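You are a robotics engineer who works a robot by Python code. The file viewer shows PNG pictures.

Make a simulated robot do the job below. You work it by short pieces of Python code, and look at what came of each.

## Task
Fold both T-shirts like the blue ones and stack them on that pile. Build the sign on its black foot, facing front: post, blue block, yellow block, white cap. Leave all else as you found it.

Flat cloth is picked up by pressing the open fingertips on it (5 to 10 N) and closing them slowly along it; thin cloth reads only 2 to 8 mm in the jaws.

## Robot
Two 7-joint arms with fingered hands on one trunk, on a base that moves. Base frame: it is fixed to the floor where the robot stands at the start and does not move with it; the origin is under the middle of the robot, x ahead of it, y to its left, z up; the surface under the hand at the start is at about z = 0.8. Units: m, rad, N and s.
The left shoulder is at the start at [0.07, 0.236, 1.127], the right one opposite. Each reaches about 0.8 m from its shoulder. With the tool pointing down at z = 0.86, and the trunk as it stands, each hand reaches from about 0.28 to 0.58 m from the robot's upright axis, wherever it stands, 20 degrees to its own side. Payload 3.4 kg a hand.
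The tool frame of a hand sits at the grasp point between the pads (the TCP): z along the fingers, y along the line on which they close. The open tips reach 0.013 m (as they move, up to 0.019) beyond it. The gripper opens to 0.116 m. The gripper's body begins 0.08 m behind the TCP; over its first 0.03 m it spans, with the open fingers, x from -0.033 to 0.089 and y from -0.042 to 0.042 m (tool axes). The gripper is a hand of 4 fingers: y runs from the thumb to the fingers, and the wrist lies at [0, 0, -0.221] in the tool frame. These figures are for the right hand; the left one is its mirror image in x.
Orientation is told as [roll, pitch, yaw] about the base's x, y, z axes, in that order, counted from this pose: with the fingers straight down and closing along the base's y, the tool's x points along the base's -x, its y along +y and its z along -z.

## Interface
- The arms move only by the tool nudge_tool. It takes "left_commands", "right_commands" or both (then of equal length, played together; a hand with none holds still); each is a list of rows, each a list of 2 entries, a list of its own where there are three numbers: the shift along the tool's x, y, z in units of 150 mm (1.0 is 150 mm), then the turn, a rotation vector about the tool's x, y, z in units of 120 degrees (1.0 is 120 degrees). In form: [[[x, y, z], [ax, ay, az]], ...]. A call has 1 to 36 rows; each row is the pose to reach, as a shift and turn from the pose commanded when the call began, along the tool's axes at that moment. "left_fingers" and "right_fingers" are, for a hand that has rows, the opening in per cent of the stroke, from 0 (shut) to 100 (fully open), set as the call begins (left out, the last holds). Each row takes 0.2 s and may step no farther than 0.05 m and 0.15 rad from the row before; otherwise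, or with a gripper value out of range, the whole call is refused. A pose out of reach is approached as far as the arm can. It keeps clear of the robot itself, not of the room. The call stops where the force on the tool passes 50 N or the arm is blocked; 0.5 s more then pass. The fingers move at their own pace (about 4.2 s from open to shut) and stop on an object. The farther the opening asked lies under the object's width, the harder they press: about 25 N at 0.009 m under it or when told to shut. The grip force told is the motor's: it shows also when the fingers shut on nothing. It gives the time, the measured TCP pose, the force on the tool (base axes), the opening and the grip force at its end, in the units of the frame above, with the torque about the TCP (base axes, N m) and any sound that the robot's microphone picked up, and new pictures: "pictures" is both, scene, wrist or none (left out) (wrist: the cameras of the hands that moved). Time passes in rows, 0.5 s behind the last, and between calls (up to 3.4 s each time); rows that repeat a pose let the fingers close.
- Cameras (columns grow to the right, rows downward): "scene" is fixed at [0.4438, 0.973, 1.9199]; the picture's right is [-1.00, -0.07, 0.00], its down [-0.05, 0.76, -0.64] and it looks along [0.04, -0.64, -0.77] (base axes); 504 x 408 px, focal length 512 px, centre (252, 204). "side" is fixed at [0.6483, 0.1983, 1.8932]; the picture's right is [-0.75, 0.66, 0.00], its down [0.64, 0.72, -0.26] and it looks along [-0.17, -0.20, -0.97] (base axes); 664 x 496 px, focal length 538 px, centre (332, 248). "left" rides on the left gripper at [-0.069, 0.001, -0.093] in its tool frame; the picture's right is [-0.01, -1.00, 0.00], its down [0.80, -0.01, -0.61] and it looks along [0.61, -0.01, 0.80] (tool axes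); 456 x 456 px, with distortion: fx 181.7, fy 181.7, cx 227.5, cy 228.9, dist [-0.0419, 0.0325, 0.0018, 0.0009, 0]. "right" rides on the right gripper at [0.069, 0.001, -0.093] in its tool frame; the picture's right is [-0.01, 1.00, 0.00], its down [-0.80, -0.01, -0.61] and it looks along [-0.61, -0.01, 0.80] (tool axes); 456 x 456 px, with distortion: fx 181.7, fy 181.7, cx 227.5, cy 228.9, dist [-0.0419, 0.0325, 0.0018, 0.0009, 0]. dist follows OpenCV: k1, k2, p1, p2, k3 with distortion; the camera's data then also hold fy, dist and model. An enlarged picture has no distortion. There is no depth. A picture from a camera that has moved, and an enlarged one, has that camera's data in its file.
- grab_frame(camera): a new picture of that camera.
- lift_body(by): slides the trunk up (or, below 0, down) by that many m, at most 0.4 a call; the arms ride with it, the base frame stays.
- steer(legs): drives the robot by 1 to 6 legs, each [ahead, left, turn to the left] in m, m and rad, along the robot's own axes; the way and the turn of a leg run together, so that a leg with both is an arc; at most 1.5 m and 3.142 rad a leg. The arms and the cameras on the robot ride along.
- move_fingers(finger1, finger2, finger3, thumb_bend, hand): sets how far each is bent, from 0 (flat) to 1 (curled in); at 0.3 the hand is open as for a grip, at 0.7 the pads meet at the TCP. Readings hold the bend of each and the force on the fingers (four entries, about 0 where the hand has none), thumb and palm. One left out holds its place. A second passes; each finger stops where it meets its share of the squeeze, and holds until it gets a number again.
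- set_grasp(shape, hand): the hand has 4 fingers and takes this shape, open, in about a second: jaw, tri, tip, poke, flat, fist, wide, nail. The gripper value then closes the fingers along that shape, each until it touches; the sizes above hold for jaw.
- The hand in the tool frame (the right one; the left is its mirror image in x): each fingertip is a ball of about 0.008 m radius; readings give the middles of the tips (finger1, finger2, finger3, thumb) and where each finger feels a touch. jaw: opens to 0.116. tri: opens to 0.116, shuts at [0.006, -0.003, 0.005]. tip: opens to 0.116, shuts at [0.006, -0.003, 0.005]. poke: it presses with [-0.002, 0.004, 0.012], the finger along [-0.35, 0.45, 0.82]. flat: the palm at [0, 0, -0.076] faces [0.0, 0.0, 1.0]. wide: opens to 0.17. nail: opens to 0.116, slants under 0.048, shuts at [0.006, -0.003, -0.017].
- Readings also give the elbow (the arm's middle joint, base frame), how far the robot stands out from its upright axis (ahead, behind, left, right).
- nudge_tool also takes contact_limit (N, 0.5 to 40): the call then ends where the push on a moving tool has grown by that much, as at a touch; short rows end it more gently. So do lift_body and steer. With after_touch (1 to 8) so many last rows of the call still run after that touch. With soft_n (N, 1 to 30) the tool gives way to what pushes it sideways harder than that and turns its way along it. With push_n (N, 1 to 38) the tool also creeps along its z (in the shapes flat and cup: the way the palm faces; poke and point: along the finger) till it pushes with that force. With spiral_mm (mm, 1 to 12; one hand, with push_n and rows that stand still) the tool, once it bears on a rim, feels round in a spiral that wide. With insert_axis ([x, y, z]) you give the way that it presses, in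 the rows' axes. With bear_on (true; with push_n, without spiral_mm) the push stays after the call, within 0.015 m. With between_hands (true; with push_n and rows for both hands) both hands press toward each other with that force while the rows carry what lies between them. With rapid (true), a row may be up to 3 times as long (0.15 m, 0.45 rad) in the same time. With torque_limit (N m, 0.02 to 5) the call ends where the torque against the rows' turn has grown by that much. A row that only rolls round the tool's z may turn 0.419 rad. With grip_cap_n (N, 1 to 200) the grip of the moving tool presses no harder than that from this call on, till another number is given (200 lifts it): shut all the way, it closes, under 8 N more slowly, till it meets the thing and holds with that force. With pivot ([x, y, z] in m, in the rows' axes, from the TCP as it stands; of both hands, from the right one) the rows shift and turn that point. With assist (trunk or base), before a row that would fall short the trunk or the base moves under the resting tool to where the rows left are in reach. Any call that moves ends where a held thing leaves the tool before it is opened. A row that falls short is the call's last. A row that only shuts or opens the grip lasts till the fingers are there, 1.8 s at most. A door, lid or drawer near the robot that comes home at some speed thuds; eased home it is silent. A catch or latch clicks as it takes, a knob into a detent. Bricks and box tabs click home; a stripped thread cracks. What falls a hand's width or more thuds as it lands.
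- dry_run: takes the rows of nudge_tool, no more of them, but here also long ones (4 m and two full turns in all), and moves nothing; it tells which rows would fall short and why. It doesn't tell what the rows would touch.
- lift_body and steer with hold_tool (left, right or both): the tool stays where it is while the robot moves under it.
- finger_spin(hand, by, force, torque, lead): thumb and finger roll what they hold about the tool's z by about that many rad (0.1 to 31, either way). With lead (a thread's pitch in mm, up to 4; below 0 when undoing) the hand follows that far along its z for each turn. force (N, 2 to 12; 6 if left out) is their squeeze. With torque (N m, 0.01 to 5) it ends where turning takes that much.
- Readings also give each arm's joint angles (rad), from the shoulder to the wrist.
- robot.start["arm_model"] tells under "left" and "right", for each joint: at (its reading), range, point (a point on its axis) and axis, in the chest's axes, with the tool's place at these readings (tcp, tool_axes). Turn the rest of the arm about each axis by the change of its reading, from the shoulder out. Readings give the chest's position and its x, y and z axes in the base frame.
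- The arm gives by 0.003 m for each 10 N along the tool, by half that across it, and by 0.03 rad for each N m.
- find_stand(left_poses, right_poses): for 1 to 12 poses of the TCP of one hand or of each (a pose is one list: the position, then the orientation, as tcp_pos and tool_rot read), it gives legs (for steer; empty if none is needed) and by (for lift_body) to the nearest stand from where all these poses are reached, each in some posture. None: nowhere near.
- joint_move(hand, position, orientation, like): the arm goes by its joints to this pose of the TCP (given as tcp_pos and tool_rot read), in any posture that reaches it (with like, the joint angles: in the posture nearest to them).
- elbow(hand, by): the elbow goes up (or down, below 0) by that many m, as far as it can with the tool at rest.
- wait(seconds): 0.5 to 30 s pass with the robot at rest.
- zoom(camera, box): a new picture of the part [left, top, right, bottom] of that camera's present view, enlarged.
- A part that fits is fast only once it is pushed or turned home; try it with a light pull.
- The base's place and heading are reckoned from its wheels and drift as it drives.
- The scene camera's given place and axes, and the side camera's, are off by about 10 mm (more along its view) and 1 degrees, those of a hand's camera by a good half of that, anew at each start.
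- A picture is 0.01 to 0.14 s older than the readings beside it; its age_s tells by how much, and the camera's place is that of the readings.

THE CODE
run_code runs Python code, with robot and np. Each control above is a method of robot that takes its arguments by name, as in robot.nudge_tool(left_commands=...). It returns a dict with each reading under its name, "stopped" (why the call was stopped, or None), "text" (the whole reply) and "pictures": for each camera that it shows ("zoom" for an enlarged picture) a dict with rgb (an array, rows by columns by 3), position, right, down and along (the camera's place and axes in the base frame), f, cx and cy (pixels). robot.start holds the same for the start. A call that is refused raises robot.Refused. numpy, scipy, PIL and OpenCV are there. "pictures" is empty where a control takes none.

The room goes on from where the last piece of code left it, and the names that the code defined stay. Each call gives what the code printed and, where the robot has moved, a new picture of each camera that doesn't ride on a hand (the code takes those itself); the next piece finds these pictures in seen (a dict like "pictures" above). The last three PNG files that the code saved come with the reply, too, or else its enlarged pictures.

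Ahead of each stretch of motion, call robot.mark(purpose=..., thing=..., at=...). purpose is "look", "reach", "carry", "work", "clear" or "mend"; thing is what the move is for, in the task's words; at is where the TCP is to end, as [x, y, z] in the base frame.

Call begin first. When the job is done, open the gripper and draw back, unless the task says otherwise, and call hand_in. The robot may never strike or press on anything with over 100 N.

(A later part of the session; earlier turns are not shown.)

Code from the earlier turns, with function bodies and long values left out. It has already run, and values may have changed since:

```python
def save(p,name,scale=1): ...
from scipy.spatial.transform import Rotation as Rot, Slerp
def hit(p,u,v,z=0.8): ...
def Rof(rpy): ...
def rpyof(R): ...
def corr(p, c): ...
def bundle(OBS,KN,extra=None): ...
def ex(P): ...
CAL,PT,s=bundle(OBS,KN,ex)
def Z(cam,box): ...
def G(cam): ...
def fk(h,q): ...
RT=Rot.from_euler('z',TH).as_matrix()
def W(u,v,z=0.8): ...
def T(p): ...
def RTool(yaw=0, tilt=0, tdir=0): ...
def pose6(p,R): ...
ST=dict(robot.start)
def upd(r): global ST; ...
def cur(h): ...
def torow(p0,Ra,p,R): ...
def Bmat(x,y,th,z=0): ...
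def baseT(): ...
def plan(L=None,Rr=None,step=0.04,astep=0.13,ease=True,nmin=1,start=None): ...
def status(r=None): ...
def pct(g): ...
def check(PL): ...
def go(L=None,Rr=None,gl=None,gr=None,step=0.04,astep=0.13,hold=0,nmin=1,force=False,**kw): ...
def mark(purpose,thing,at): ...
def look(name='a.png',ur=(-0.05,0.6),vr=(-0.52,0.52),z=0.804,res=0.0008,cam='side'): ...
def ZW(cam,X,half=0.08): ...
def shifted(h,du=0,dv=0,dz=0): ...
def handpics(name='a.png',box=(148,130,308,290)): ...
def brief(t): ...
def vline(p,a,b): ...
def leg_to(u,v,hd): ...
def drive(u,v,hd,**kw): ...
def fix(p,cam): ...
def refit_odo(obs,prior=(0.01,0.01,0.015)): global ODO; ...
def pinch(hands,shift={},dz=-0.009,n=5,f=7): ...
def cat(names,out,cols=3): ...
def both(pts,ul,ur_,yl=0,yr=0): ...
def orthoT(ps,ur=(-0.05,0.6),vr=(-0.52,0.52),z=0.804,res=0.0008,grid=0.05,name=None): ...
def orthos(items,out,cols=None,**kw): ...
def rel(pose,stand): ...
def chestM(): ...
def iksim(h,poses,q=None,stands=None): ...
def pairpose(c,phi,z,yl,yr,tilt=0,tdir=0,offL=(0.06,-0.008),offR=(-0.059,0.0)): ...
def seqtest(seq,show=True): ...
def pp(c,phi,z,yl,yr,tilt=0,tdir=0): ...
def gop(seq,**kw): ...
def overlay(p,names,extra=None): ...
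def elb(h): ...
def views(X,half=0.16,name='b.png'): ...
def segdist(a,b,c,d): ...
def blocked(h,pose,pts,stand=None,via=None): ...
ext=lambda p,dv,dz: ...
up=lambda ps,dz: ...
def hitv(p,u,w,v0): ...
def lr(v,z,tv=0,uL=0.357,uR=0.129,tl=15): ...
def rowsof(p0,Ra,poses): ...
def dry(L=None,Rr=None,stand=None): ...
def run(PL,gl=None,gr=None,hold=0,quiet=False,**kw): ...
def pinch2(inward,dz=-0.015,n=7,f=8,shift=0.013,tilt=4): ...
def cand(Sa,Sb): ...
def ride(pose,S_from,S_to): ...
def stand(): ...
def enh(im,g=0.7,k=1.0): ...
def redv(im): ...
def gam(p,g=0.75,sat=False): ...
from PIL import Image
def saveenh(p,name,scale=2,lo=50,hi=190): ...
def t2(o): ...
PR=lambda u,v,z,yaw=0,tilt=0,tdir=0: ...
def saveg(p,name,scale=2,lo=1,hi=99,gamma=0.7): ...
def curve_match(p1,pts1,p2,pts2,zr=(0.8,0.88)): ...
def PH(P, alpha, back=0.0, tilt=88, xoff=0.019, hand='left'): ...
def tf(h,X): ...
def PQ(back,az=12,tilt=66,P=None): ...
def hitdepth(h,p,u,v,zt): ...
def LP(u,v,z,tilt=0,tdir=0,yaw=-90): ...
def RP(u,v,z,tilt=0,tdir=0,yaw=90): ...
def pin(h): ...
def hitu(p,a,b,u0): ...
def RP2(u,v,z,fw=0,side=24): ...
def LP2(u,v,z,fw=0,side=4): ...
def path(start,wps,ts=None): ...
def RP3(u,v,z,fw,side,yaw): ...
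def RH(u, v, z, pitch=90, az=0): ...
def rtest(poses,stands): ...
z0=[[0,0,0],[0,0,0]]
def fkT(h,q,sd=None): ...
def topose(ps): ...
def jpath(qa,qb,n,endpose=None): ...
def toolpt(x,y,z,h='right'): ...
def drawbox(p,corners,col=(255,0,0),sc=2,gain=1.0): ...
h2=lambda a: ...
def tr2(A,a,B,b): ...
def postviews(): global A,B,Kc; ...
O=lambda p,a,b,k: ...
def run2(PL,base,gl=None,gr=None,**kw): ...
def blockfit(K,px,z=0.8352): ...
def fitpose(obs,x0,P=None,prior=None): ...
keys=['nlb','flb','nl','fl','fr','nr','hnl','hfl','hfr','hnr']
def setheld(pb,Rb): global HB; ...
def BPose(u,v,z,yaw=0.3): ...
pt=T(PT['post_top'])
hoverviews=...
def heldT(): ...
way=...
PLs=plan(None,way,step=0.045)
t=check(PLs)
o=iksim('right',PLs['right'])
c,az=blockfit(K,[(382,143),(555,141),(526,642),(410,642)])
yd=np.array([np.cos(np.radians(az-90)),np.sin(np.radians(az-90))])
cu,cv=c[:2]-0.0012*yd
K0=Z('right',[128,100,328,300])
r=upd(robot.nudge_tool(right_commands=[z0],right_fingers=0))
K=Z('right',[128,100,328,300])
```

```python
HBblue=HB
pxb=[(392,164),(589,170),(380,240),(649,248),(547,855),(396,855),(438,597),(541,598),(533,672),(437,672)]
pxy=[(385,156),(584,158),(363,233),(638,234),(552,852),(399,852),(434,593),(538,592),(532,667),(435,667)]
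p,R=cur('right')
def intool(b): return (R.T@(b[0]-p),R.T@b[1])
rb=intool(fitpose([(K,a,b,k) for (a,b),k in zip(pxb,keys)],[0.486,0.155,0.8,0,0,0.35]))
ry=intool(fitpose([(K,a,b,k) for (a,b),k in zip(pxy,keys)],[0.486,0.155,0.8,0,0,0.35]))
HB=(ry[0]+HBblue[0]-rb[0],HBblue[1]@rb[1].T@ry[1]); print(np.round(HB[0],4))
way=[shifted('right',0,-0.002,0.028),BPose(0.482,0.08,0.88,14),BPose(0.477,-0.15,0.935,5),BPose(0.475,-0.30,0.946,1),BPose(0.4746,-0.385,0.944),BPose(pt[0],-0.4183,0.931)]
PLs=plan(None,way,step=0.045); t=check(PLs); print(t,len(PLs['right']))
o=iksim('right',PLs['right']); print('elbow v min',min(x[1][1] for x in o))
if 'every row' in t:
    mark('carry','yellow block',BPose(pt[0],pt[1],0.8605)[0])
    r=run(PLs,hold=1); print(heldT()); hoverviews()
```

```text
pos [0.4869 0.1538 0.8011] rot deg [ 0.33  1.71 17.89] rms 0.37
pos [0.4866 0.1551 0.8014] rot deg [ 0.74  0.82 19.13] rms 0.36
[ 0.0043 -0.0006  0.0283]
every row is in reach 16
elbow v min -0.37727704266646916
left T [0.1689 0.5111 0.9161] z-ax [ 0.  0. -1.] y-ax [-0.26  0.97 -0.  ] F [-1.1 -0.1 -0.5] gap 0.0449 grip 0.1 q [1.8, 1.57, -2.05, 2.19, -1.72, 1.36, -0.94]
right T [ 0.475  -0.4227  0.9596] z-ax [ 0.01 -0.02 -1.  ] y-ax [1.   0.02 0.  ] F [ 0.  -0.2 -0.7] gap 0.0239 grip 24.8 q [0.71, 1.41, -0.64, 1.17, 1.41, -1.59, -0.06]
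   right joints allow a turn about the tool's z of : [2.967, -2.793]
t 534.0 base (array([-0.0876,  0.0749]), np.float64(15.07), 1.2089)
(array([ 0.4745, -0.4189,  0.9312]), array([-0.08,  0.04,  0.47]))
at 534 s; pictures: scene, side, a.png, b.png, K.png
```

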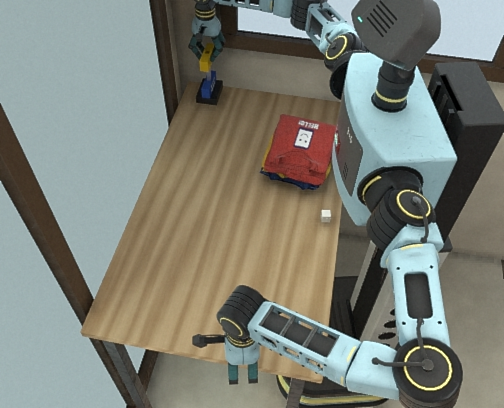

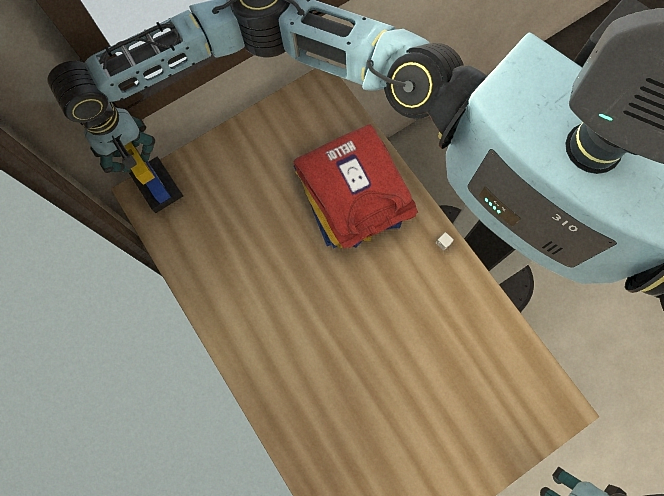

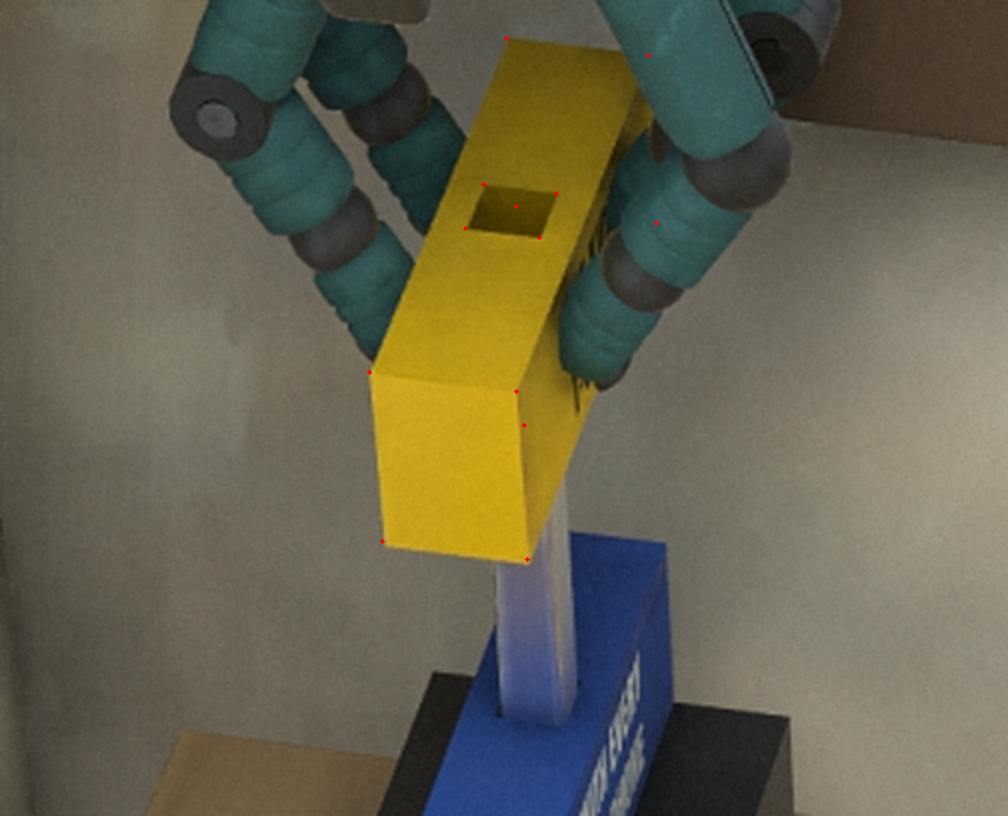

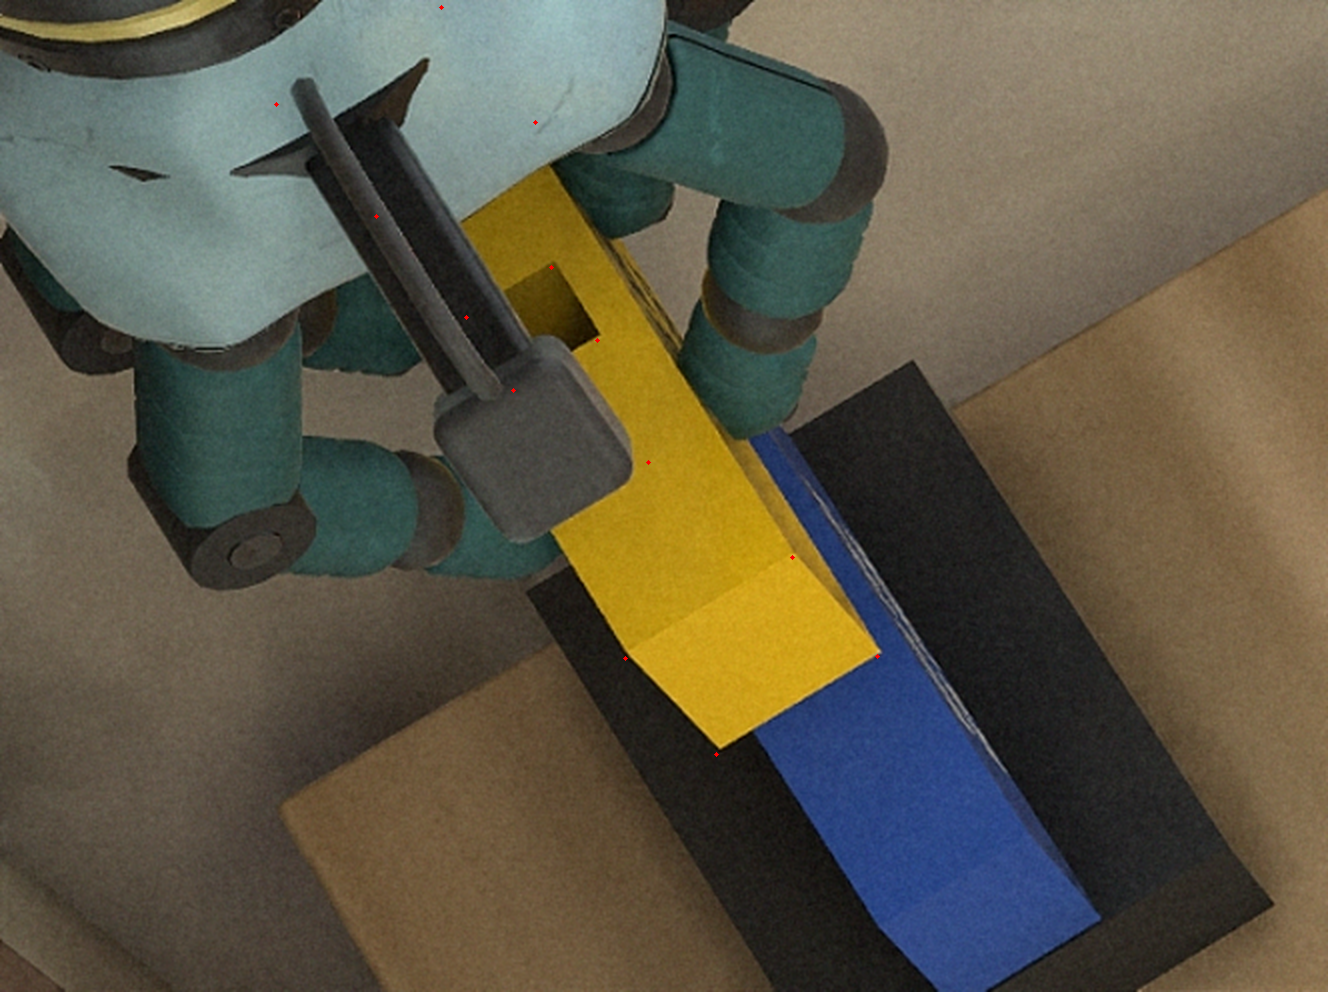

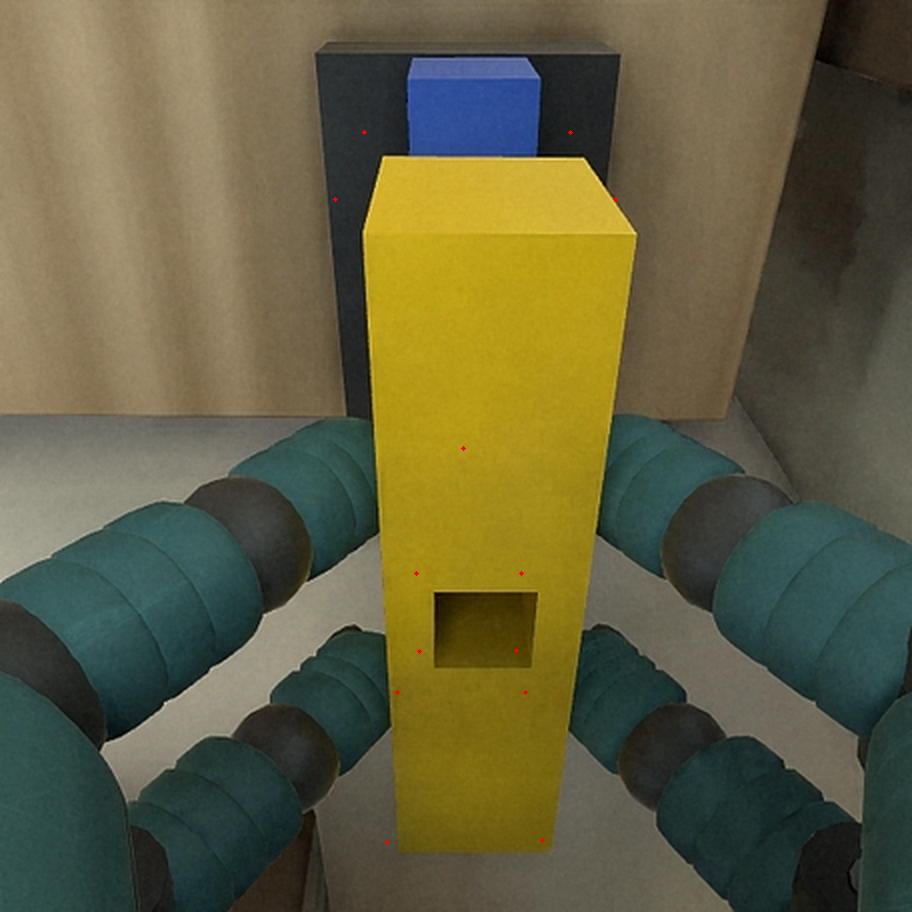

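```python
mark('work','yellow block',BPose(0.4746,-0.4183,0.8605)[0])
zs=[0.9275,0.924,0.9215,0.919,0.916]+list(np.arange(0.912,0.87,-0.005))+[0.868,0.865,0.8625,0.860,0.858,0.856]
PL={'right':[BPose(0.4748,-0.4182,z) for z in zs]}
print(len(zs),check(PL))
r=run(PL,contact_limit=4.5)
print(heldT(),ST['right_finger forces'])
hoverviews(0.885)
```

```text
20 every row is in reach
STOPPED: stopped in row 20 (right hand): the force on the tool changed by as much as was asked; the commanded pose now lies on the row's line, as far along as the tool got
left T [0.1689 0.5112 0.916 ] z-ax [ 0.  0. -1.] y-ax [-0.26  0.97 -0.  ] F [-1.  -0.5 -0.5] gap 0.0449 grip 0.1 q [1.8, 1.57, -2.05, 2.19, -1.72, 1.36, -0.94]
right T [ 0.4756 -0.4215  0.8901] z-ax [ 0.01 -0.01 -1.  ] y-ax [1.   0.02 0.01] F [-0.5 -0.5  0.8] gap 0.0241 grip 24.8 q [0.61, 1.34, -0.67, 1.1, 1.41, -1.43, -0.08]
   right joints allow a turn about the tool's z of : [2.967, -2.793]
t 538.5 base (array([-0.0876,  0.0749]), np.float64(15.07), 1.2088)
(array([ 0.4751, -0.4176,  0.8617]), array([ 0.09, -0.07,  0.47])) [22.4, 23.1, 22.4, 0.0, 22.9, 0.0]
at 538 s; pictures: scene, side, a.png, b.png, K.png
```

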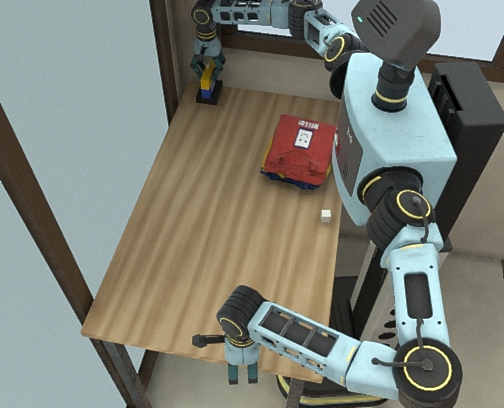

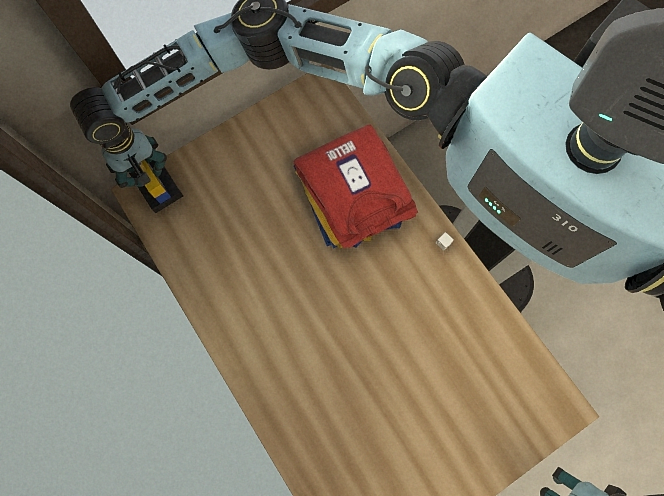

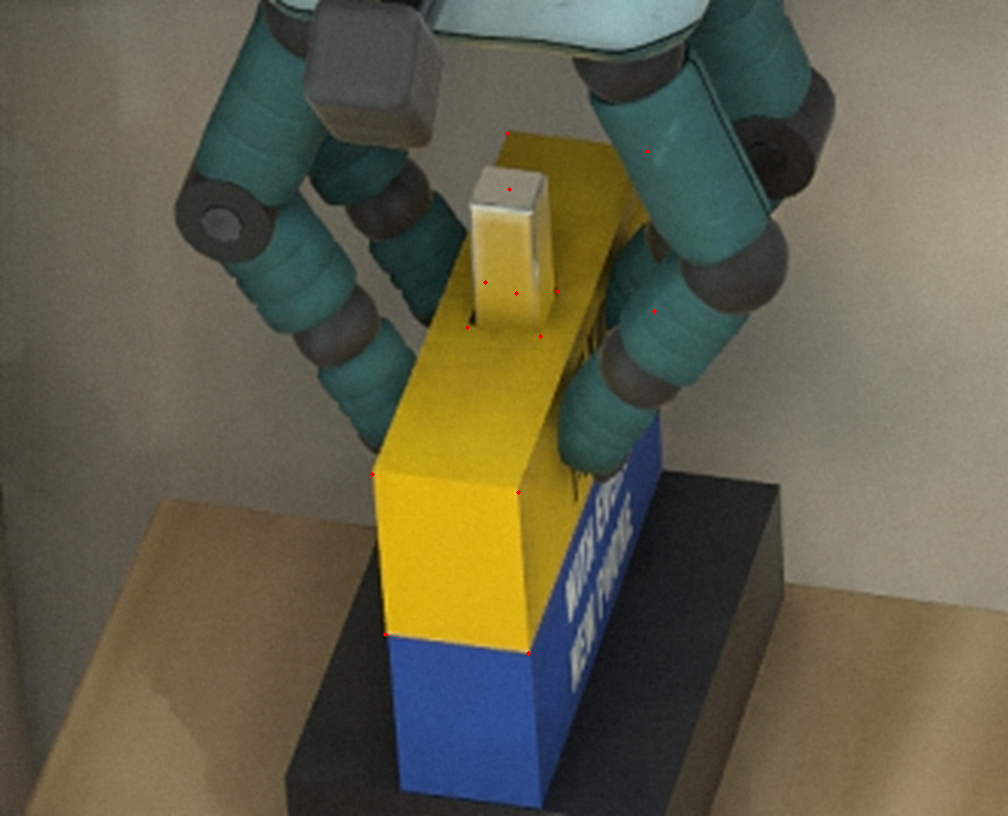

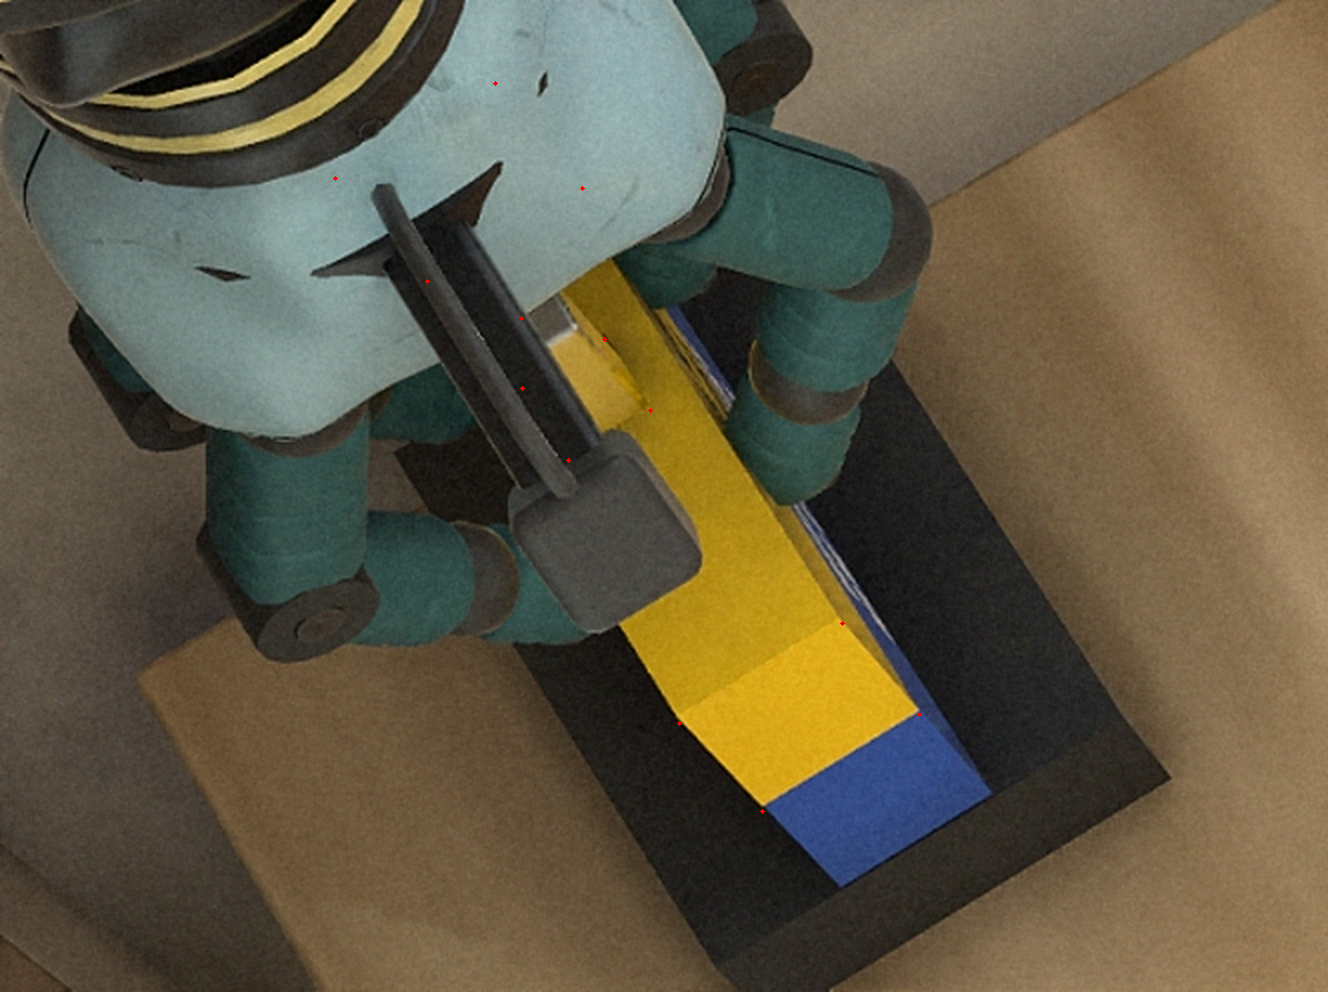

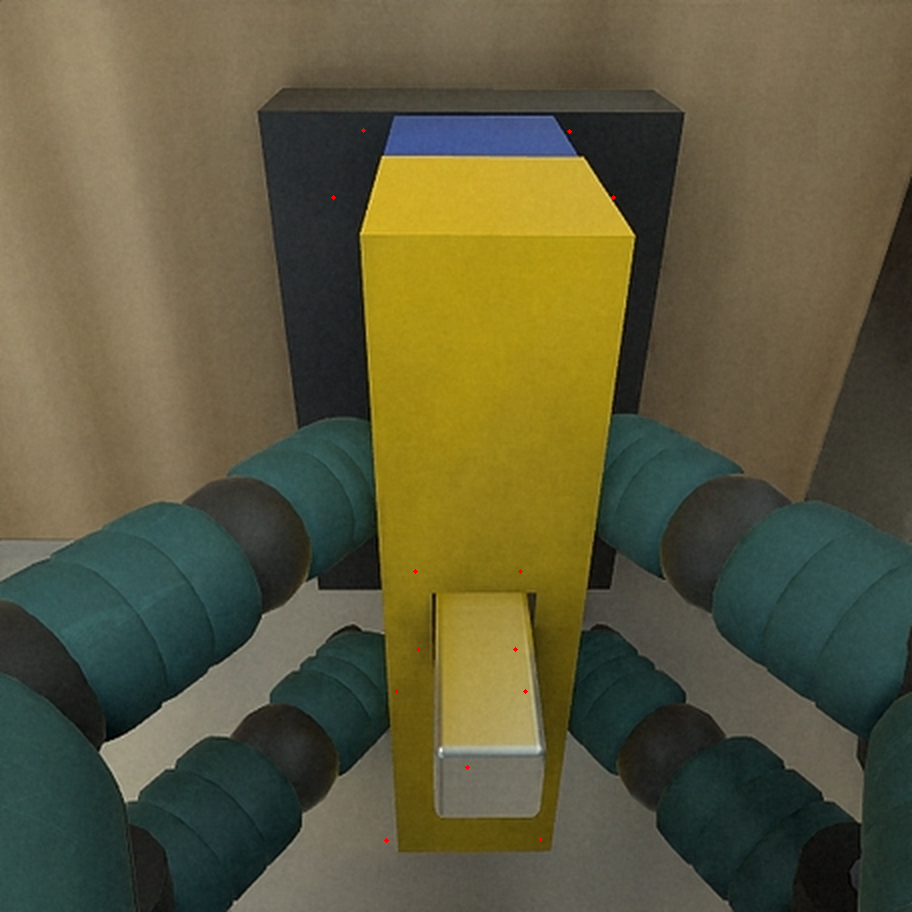

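```python
X=W(0.039,0.029,0.812)
Ac=ZW('scene',X,0.035); Bc=ZW('side',X,0.035)
Image.fromarray(drawbox(Ac,[PT['cap']])).save('a.png'); Image.fromarray(drawbox(Bc,[PT['cap']])).save('b.png')
```

```text
at 538 s; pictures: a.png, b.png
```

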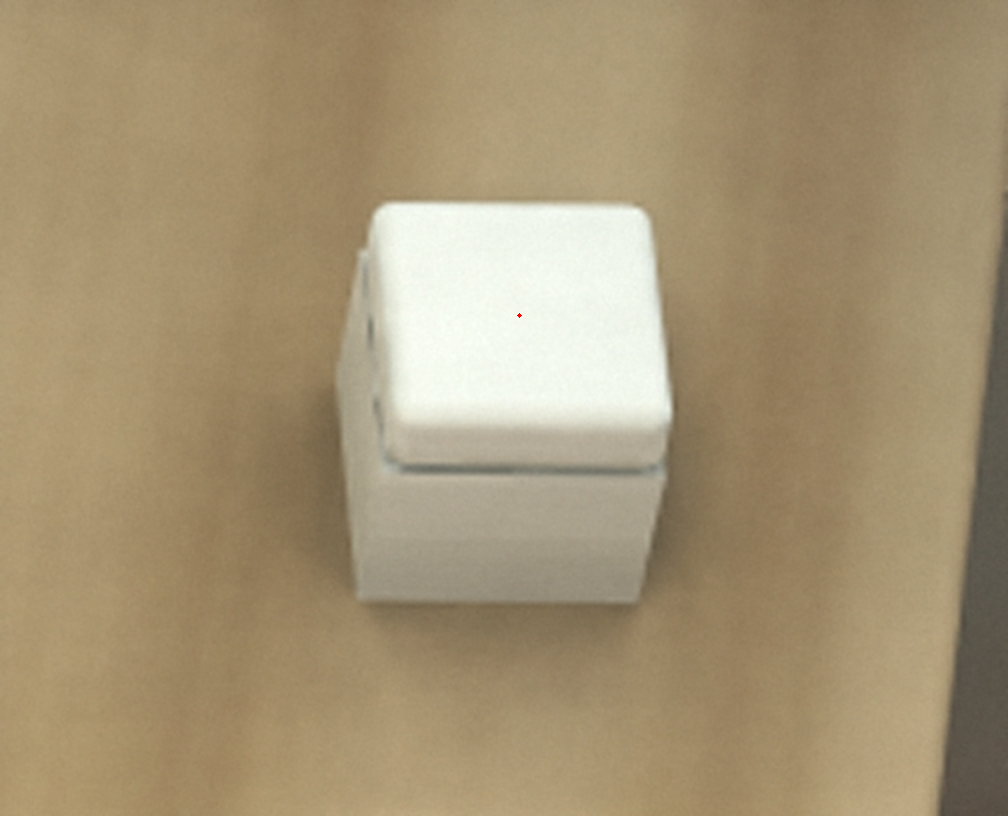

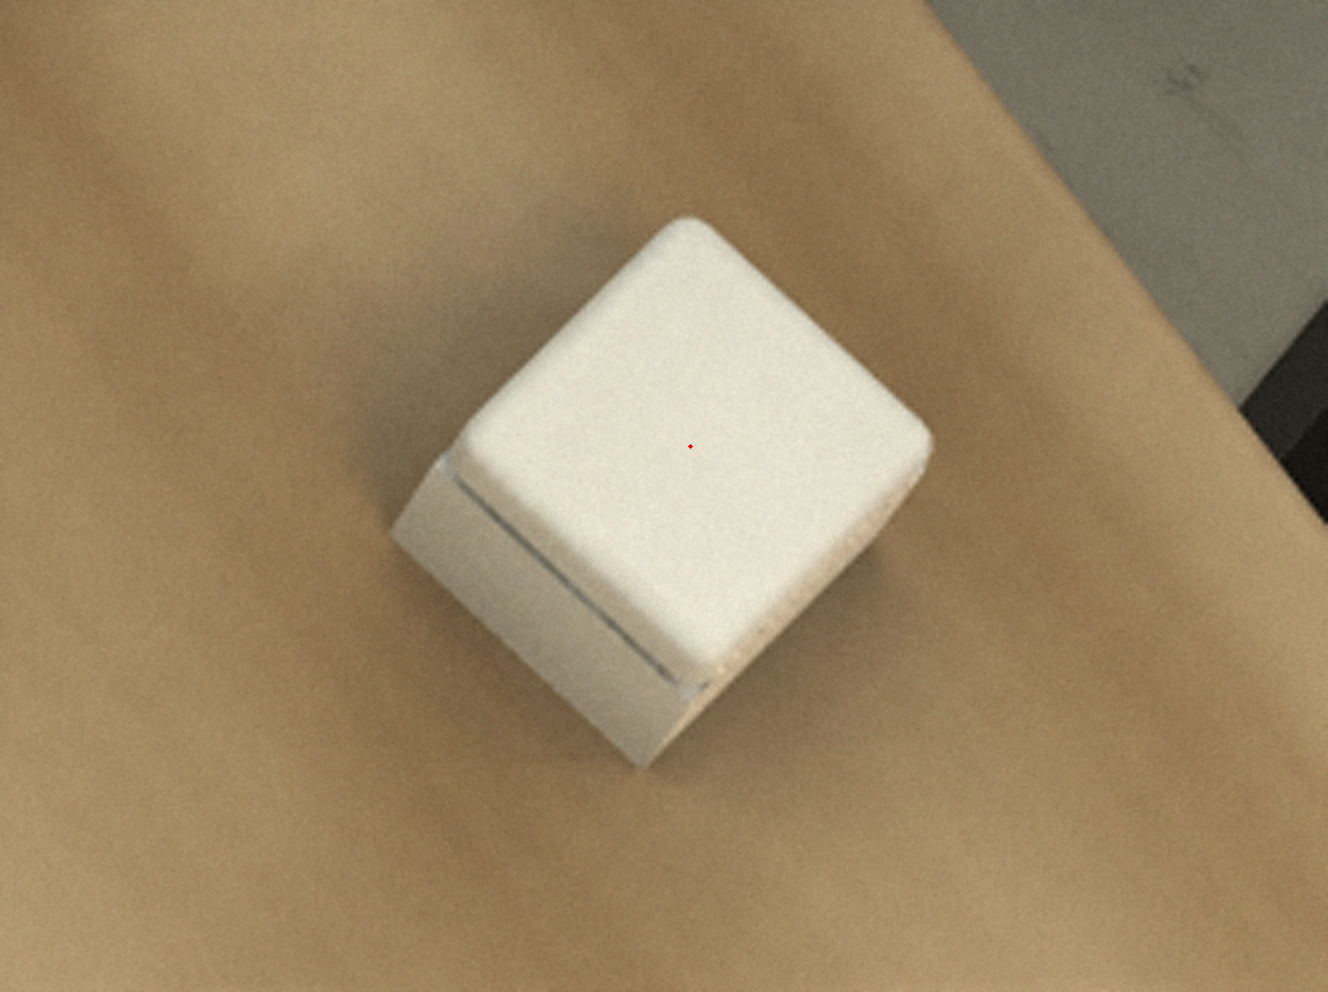

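```python
cb=[tr2(Ac,(359,602),Bc,(641,770)),tr2(Ac,(336,382),Bc,(389,534)),hit(Ac,h2(639),h2(603),0.8),tr2(Ac,(381,474),Bc,(693,700)),tr2(Ac,(359,251),Bc,(438,459))]
cb=np.array([T(x) for x in cb]); print(np.round(cb,4))
print('side a',np.degrees(np.arctan2(*(cb[0]-cb[1])[1::-1])),np.linalg.norm(cb[0]-cb[1]),'side b',np.degrees(np.arctan2(*(cb[0]-cb[2])[1::-1])),np.linalg.norm(cb[0]-cb[2]),'centre',(cb[1]+cb[2])/2)
print(ST['chest position'],ST['stands out'])
for sd in [(-0.30,0.12,15,1.209),(-0.30,0.08,15,1.209),(-0.33,0.08,15,1.209),(-0.30,0.16,5,1.209),(-0.33,0.2,0,1.209)]:
  for yaw in (-102,):
    ps=[PR(0.4756,-0.41,0.95,-90),PR(0.42,-0.25,0.98,-95),rel(PR(0.037,0.012,0.98,yaw),sd),rel(PR(0.037,0.012,0.82,yaw),sd)]
    o=iksim('right',ps); print(sd,yaw,np.round(T(ps[2][0]),3))
    for p_,x in zip(ps[1:],o[1:]): print('  ',np.round(x[0],2),'elb',np.round(x[1],3),'%.4f'%x[2])
    print('  ',dry(None,ps))
```

```text
[[0.0484 0.0425 0.7997]
 [0.0527 0.019  0.7995]
 [0.0251 0.0382 0.8   ]
 [0.0485 0.0426 0.8181]
 [0.0528 0.0191 0.8181]]
side a 100.47340946642464 0.023894157636514885 side b 10.576923432887366 0.023714148105425874 centre [0.03891509 0.02860536 0.7997316 ]
[0.165, 0.1787, 1.2088] [0.48, 0.26, 0.57, 0.67]
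(-0.3, 0.12, 15, 1.209) -102 [ 0.25  -0.033  0.98 ]
   [ 0.62  1.52 -0.61  1.85  1.53 -1.59  0.66] elb [ 0.149 -0.39   1.198] 0.0000
   [ 0.73  1.02 -0.77  2.53  1.36 -1.92  1.77] elb [ 0.22  -0.319  1.102] 0.0000
   [ 0.43  1.02 -1.05  2.32  0.85 -1.55  1.62] elb [ 0.18  -0.328  1.066] 0.0002
   right hand would fall short: row 3 (row 3: joint 4 at its end (1 is at the shoulder); short by 0.012 m and 0.0 rad; another posture of the arm reaches the last pose; with assist the robot looks for a place from which the rows are in reach)
(-0.3, 0.08, 15, 1.209) -102 [0.25  0.007 0.98 ]
   [ 0.62  1.52 -0.61  1.85  1.53 -1.59  0.66] elb [ 0.149 -0.39   1.198] 0.0000
   [ 0.8   0.81 -0.86  2.45  1.3  -2.01  1.86] elb [ 0.246 -0.272  1.08 ] 0.0000
   [ 0.53  0.87 -1.14  2.25  0.83 -1.62  1.69] elb [ 0.2   -0.294  1.045] 0.0002
   every row is in reach
(-0.33, 0.08, 15, 1.209) -102 [0.28  0.007 0.98 ]
   [ 0.62  1.52 -0.61  1.85  1.53 -1.59  0.66] elb [ 0.149 -0.39   1.198] 0.0000
   [ 0.82  0.81 -0.85  2.35  1.29 -2.    1.76] elb [ 0.248 -0.272  1.083] 0.0000
   [ 0.56  0.85 -1.09  2.16  0.87 -1.62  1.61] elb [ 0.206 -0.288  1.046] 0.0002
   every row is in reach
(-0.3, 0.16, 5, 1.209) -102 [ 0.27  -0.012  0.98 ]
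   [ 0.62  1.52 -0.61  1.85  1.53 -1.59  0.66] elb [ 0.149 -0.39   1.198] 0.0000
   [ 0.78  0.91 -0.81  2.42  1.32 -1.97  1.58] elb [ 0.236 -0.294  1.091] 0.0000
   [ 0.51  0.93 -1.07  2.23  0.87 -1.59  1.43] elb [ 0.195 -0.307  1.055] 0.0002
   every row is in reach
(-0.33, 0.2, 0, 1.209) -102 [ 0.316 -0.011  0.98 ]
   [ 0.62  1.52 -0.61  1.85  1.53 -1.59  0.66] elb [ 0.149 -0.39   1.198] 0.0000
   [ 0.82  0.88 -0.81  2.26  1.3  -1.96  1.36] elb [ 0.243 -0.287  1.093] 0.0000
   [ 0.56  0.88 -1.03  2.08  0.92 -1.59  1.22] elb [ 0.206 -0.296  1.053] 0.0002
   every row is in reach
at 538 s; pictures: scene, side
```

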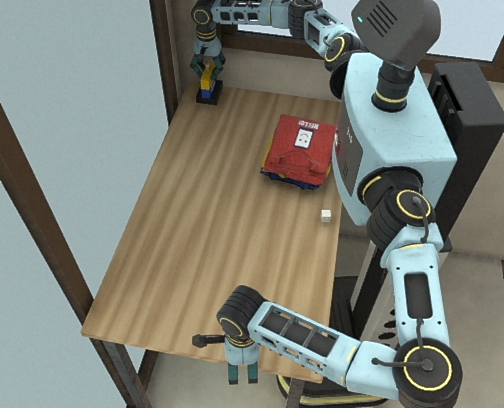

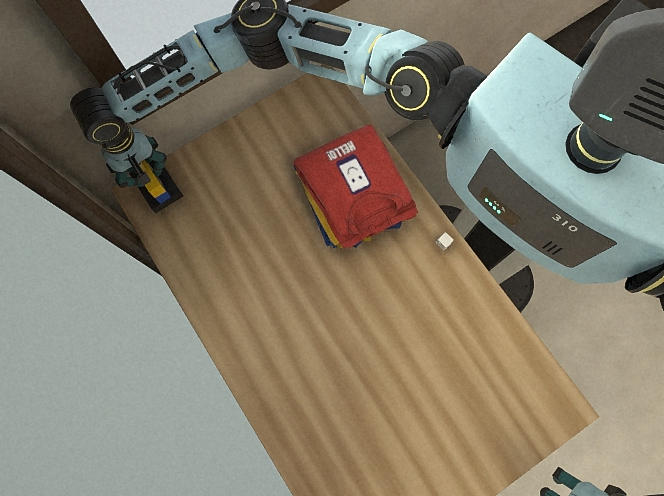

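```python
mark('clear','yellow block',W(0.4755,-0.39,0.95))
r=upd(robot.nudge_tool(right_commands=[z0],right_fingers=pct(0.044))); status(r)
s0=stand(); back=0.28
SC=(s0[0]-back*np.cos(np.radians(s0[2])),s0[1]-back*np.sin(np.radians(s0[2])),s0[2],s0[3])
capc=np.array([0.0389,0.0286]); xd=np.array([np.cos(np.radians(100.5)),np.sin(np.radians(100.5))])
tc=capc+0.019*xd
PE=rel(PR(tc[0],tc[1],0.885,-79.5),SC); print(np.round(T(PE[0]),3))
way=[shifted('right',0,0,0.035),PR(0.4745,-0.385,0.952,-88),PR(0.455,-0.24,0.96,-86),PR(0.39,-0.02,0.925,-82),PE]
PLs=plan(None,way,step=0.045); t=check(PLs); print(t,len(PLs['right']))
o=iksim('right',PLs['right']); print('elbow v min',min(x[1][1] for x in o),np.round(o[-1][0],2),np.round(o[-1][1],3))
if 'every row' in t:
    mark('reach','white cap',W(tc[0],tc[1],0.815))
    r=run(PLs)
    X=W(0.474,-0.418,0.88)
    A=ZW('scene',X,0.06); B=ZW('side',X,0.06)
    Image.fromarray(drawbox(A,[PT['post_top'],PT['f_fr'],PT['f_nr']],gain=1.3)).save('a.png'); Image.fromarray(drawbox(B,[PT['post_top'],PT['f_fr'],PT['f_nr']],gain=1.3)).save('b.png')
```

```text
left T [0.1688 0.5112 0.9161] z-ax [ 0.  0. -1.] y-ax [-0.26  0.97 -0.  ] F [-1.  -0.4 -0.4] gap 0.0449 grip 0.0 q [1.8, 1.57, -2.05, 2.19, -1.72, 1.36, -0.94]
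right T [ 0.4756 -0.4214  0.8895] z-ax [ 0.01 -0.01 -1.  ] y-ax [1.   0.01 0.  ] F [-0.4 -0.6  0. ] gap 0.0443 grip 0.2 q [0.61, 1.34, -0.67, 1.1, 1.41, -1.43, -0.07]
   right joints allow a turn about the tool's z of : [2.967, -2.793]
t 539.6 base (array([-0.0876,  0.0749]), np.float64(15.07), 1.2089)
[0.306 0.12  0.885]
every row is in reach 16
elbow v min -0.3802815019518373 [ 0.8   0.43 -1.09  1.91  0.93 -1.86  1.3 ] [ 0.256 -0.173  1.037]
left T [0.1685 0.5125 0.9156] z-ax [ 0. -0. -1.] y-ax [-0.26  0.97 -0.  ] F [-1.  -0.2 -0.4] gap 0.0449 grip 0.0 q [1.8, 1.57, -2.05, 2.19, -1.72, 1.37, -0.94]
right T [0.3037 0.1194 0.8851] z-ax [ 0. -0. -1.] y-ax [0.98 0.18 0.  ] F [ 0.6 -0.5  0.1] gap 0.0437 grip 0.0 q [0.89, 0.48, -1.19, 1.94, 1.01, -1.79, 1.36]
   right joints allow a turn about the tool's z of : [1.745, -4.538]
t 544.1 base (array([-0.0876,  0.0749]), np.float64(15.07), 1.2087)
at 544 s; pictures: scene, side, a.png, b.png
```

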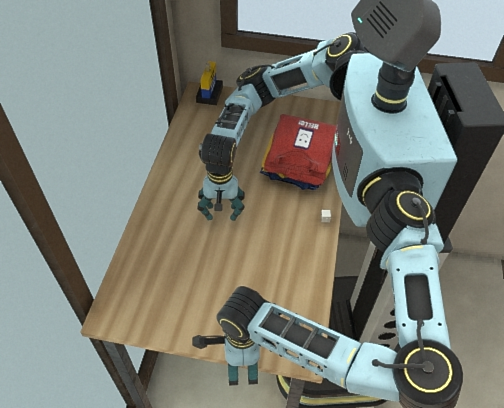

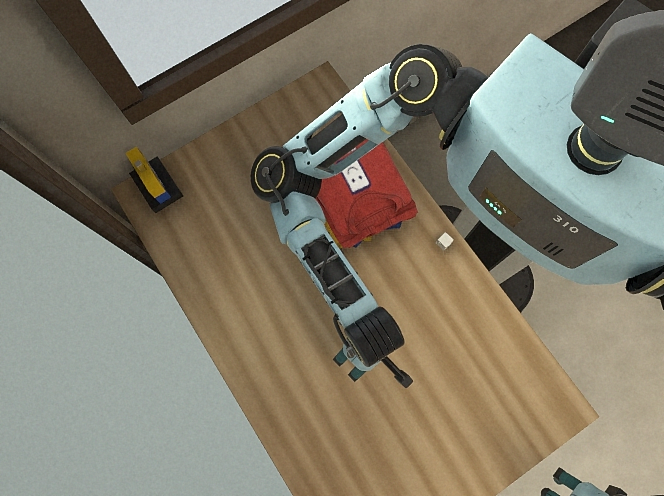

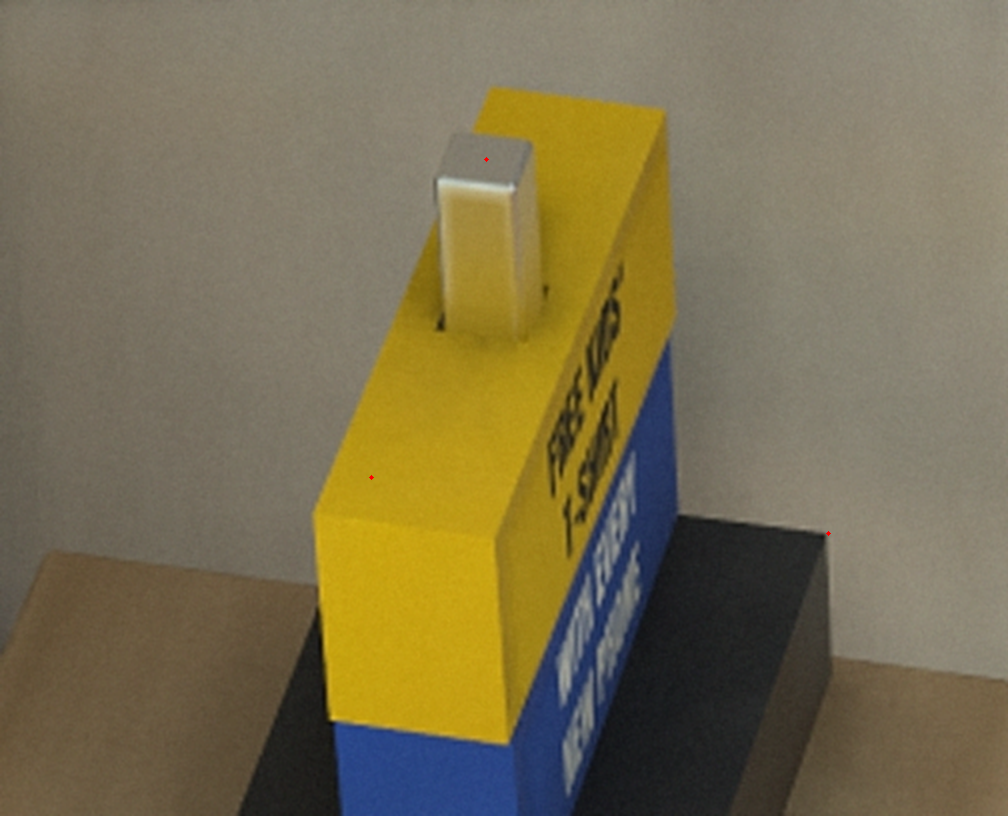

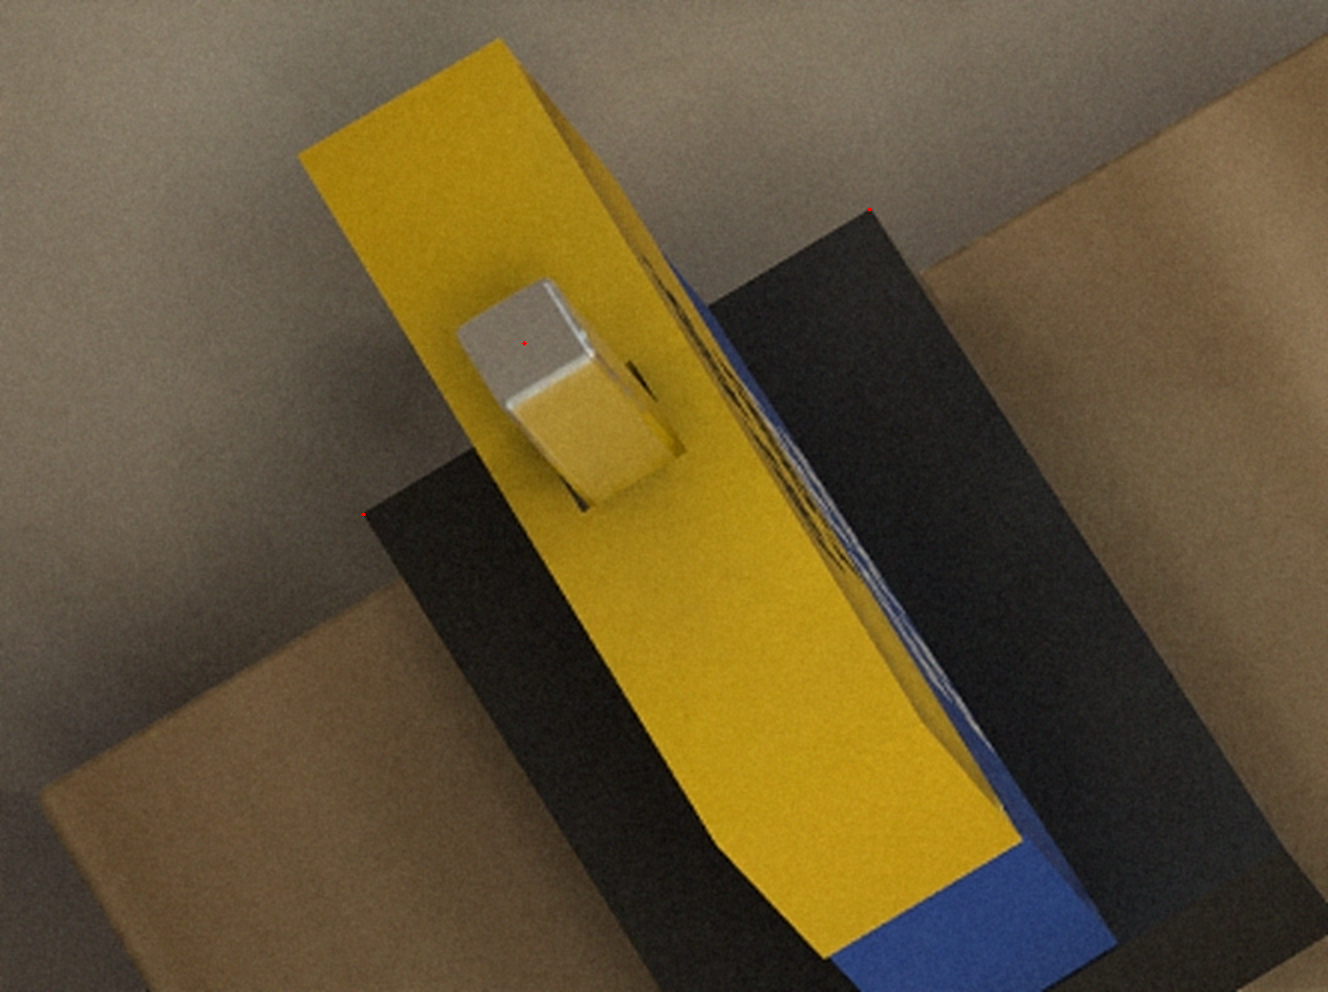

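```python
print(elb('right')); assert elb('right')[2]>1.02
r=upd(robot.steer(legs=[[-0.278,0,0]])); status(r)
K=Z('right',[148,150,308,310]); 
CP={'flb':(1,1,0),'frb':(1,-1,0),'nlb':(-1,1,0),'nrb':(-1,-1,0),'fl':(1,1,1),'fr':(1,-1,1),'nl':(-1,1,1),'nr':(-1,-1,1)}
CP={k:np.array(v)*[0.0119,0.0119,0.0183] for k,v in CP.items()}; CP['top']=np.array([0,0,0.0245])
Rc=RT@Rot.from_euler('z',np.radians(10.5)).as_matrix()
capw={k:W(capc[0],capc[1],0.8)+Rc@v for k,v in CP.items()}
Image.fromarray(drawbox(K,capw.values())).save('K.png')
```

```text
[ 0.26844731 -0.1807492   1.056     ]
left T [-0.0969  0.4395  0.9142] z-ax [ 0. -0. -1.] y-ax [-0.25  0.97 -0.  ] F [-0.7 -0.5  0.1] gap 0.0449 grip 0.0 q [1.8, 1.56, -2.05, 2.18, -1.72, 1.36, -0.94]
right T [0.0373 0.0459 0.8835] z-ax [-0. -0. -1.] y-ax [ 0.98  0.18 -0.  ] F [-0.1 -0.5 -0.6] gap 0.0437 grip 0.0 q [0.89, 0.48, -1.19, 1.94, 1.01, -1.79, 1.35]
t 546.2 base (array([-0.3547, -0.0008]), np.float64(14.79), 1.2086)
at 546 s; pictures: scene, side, K.png
```

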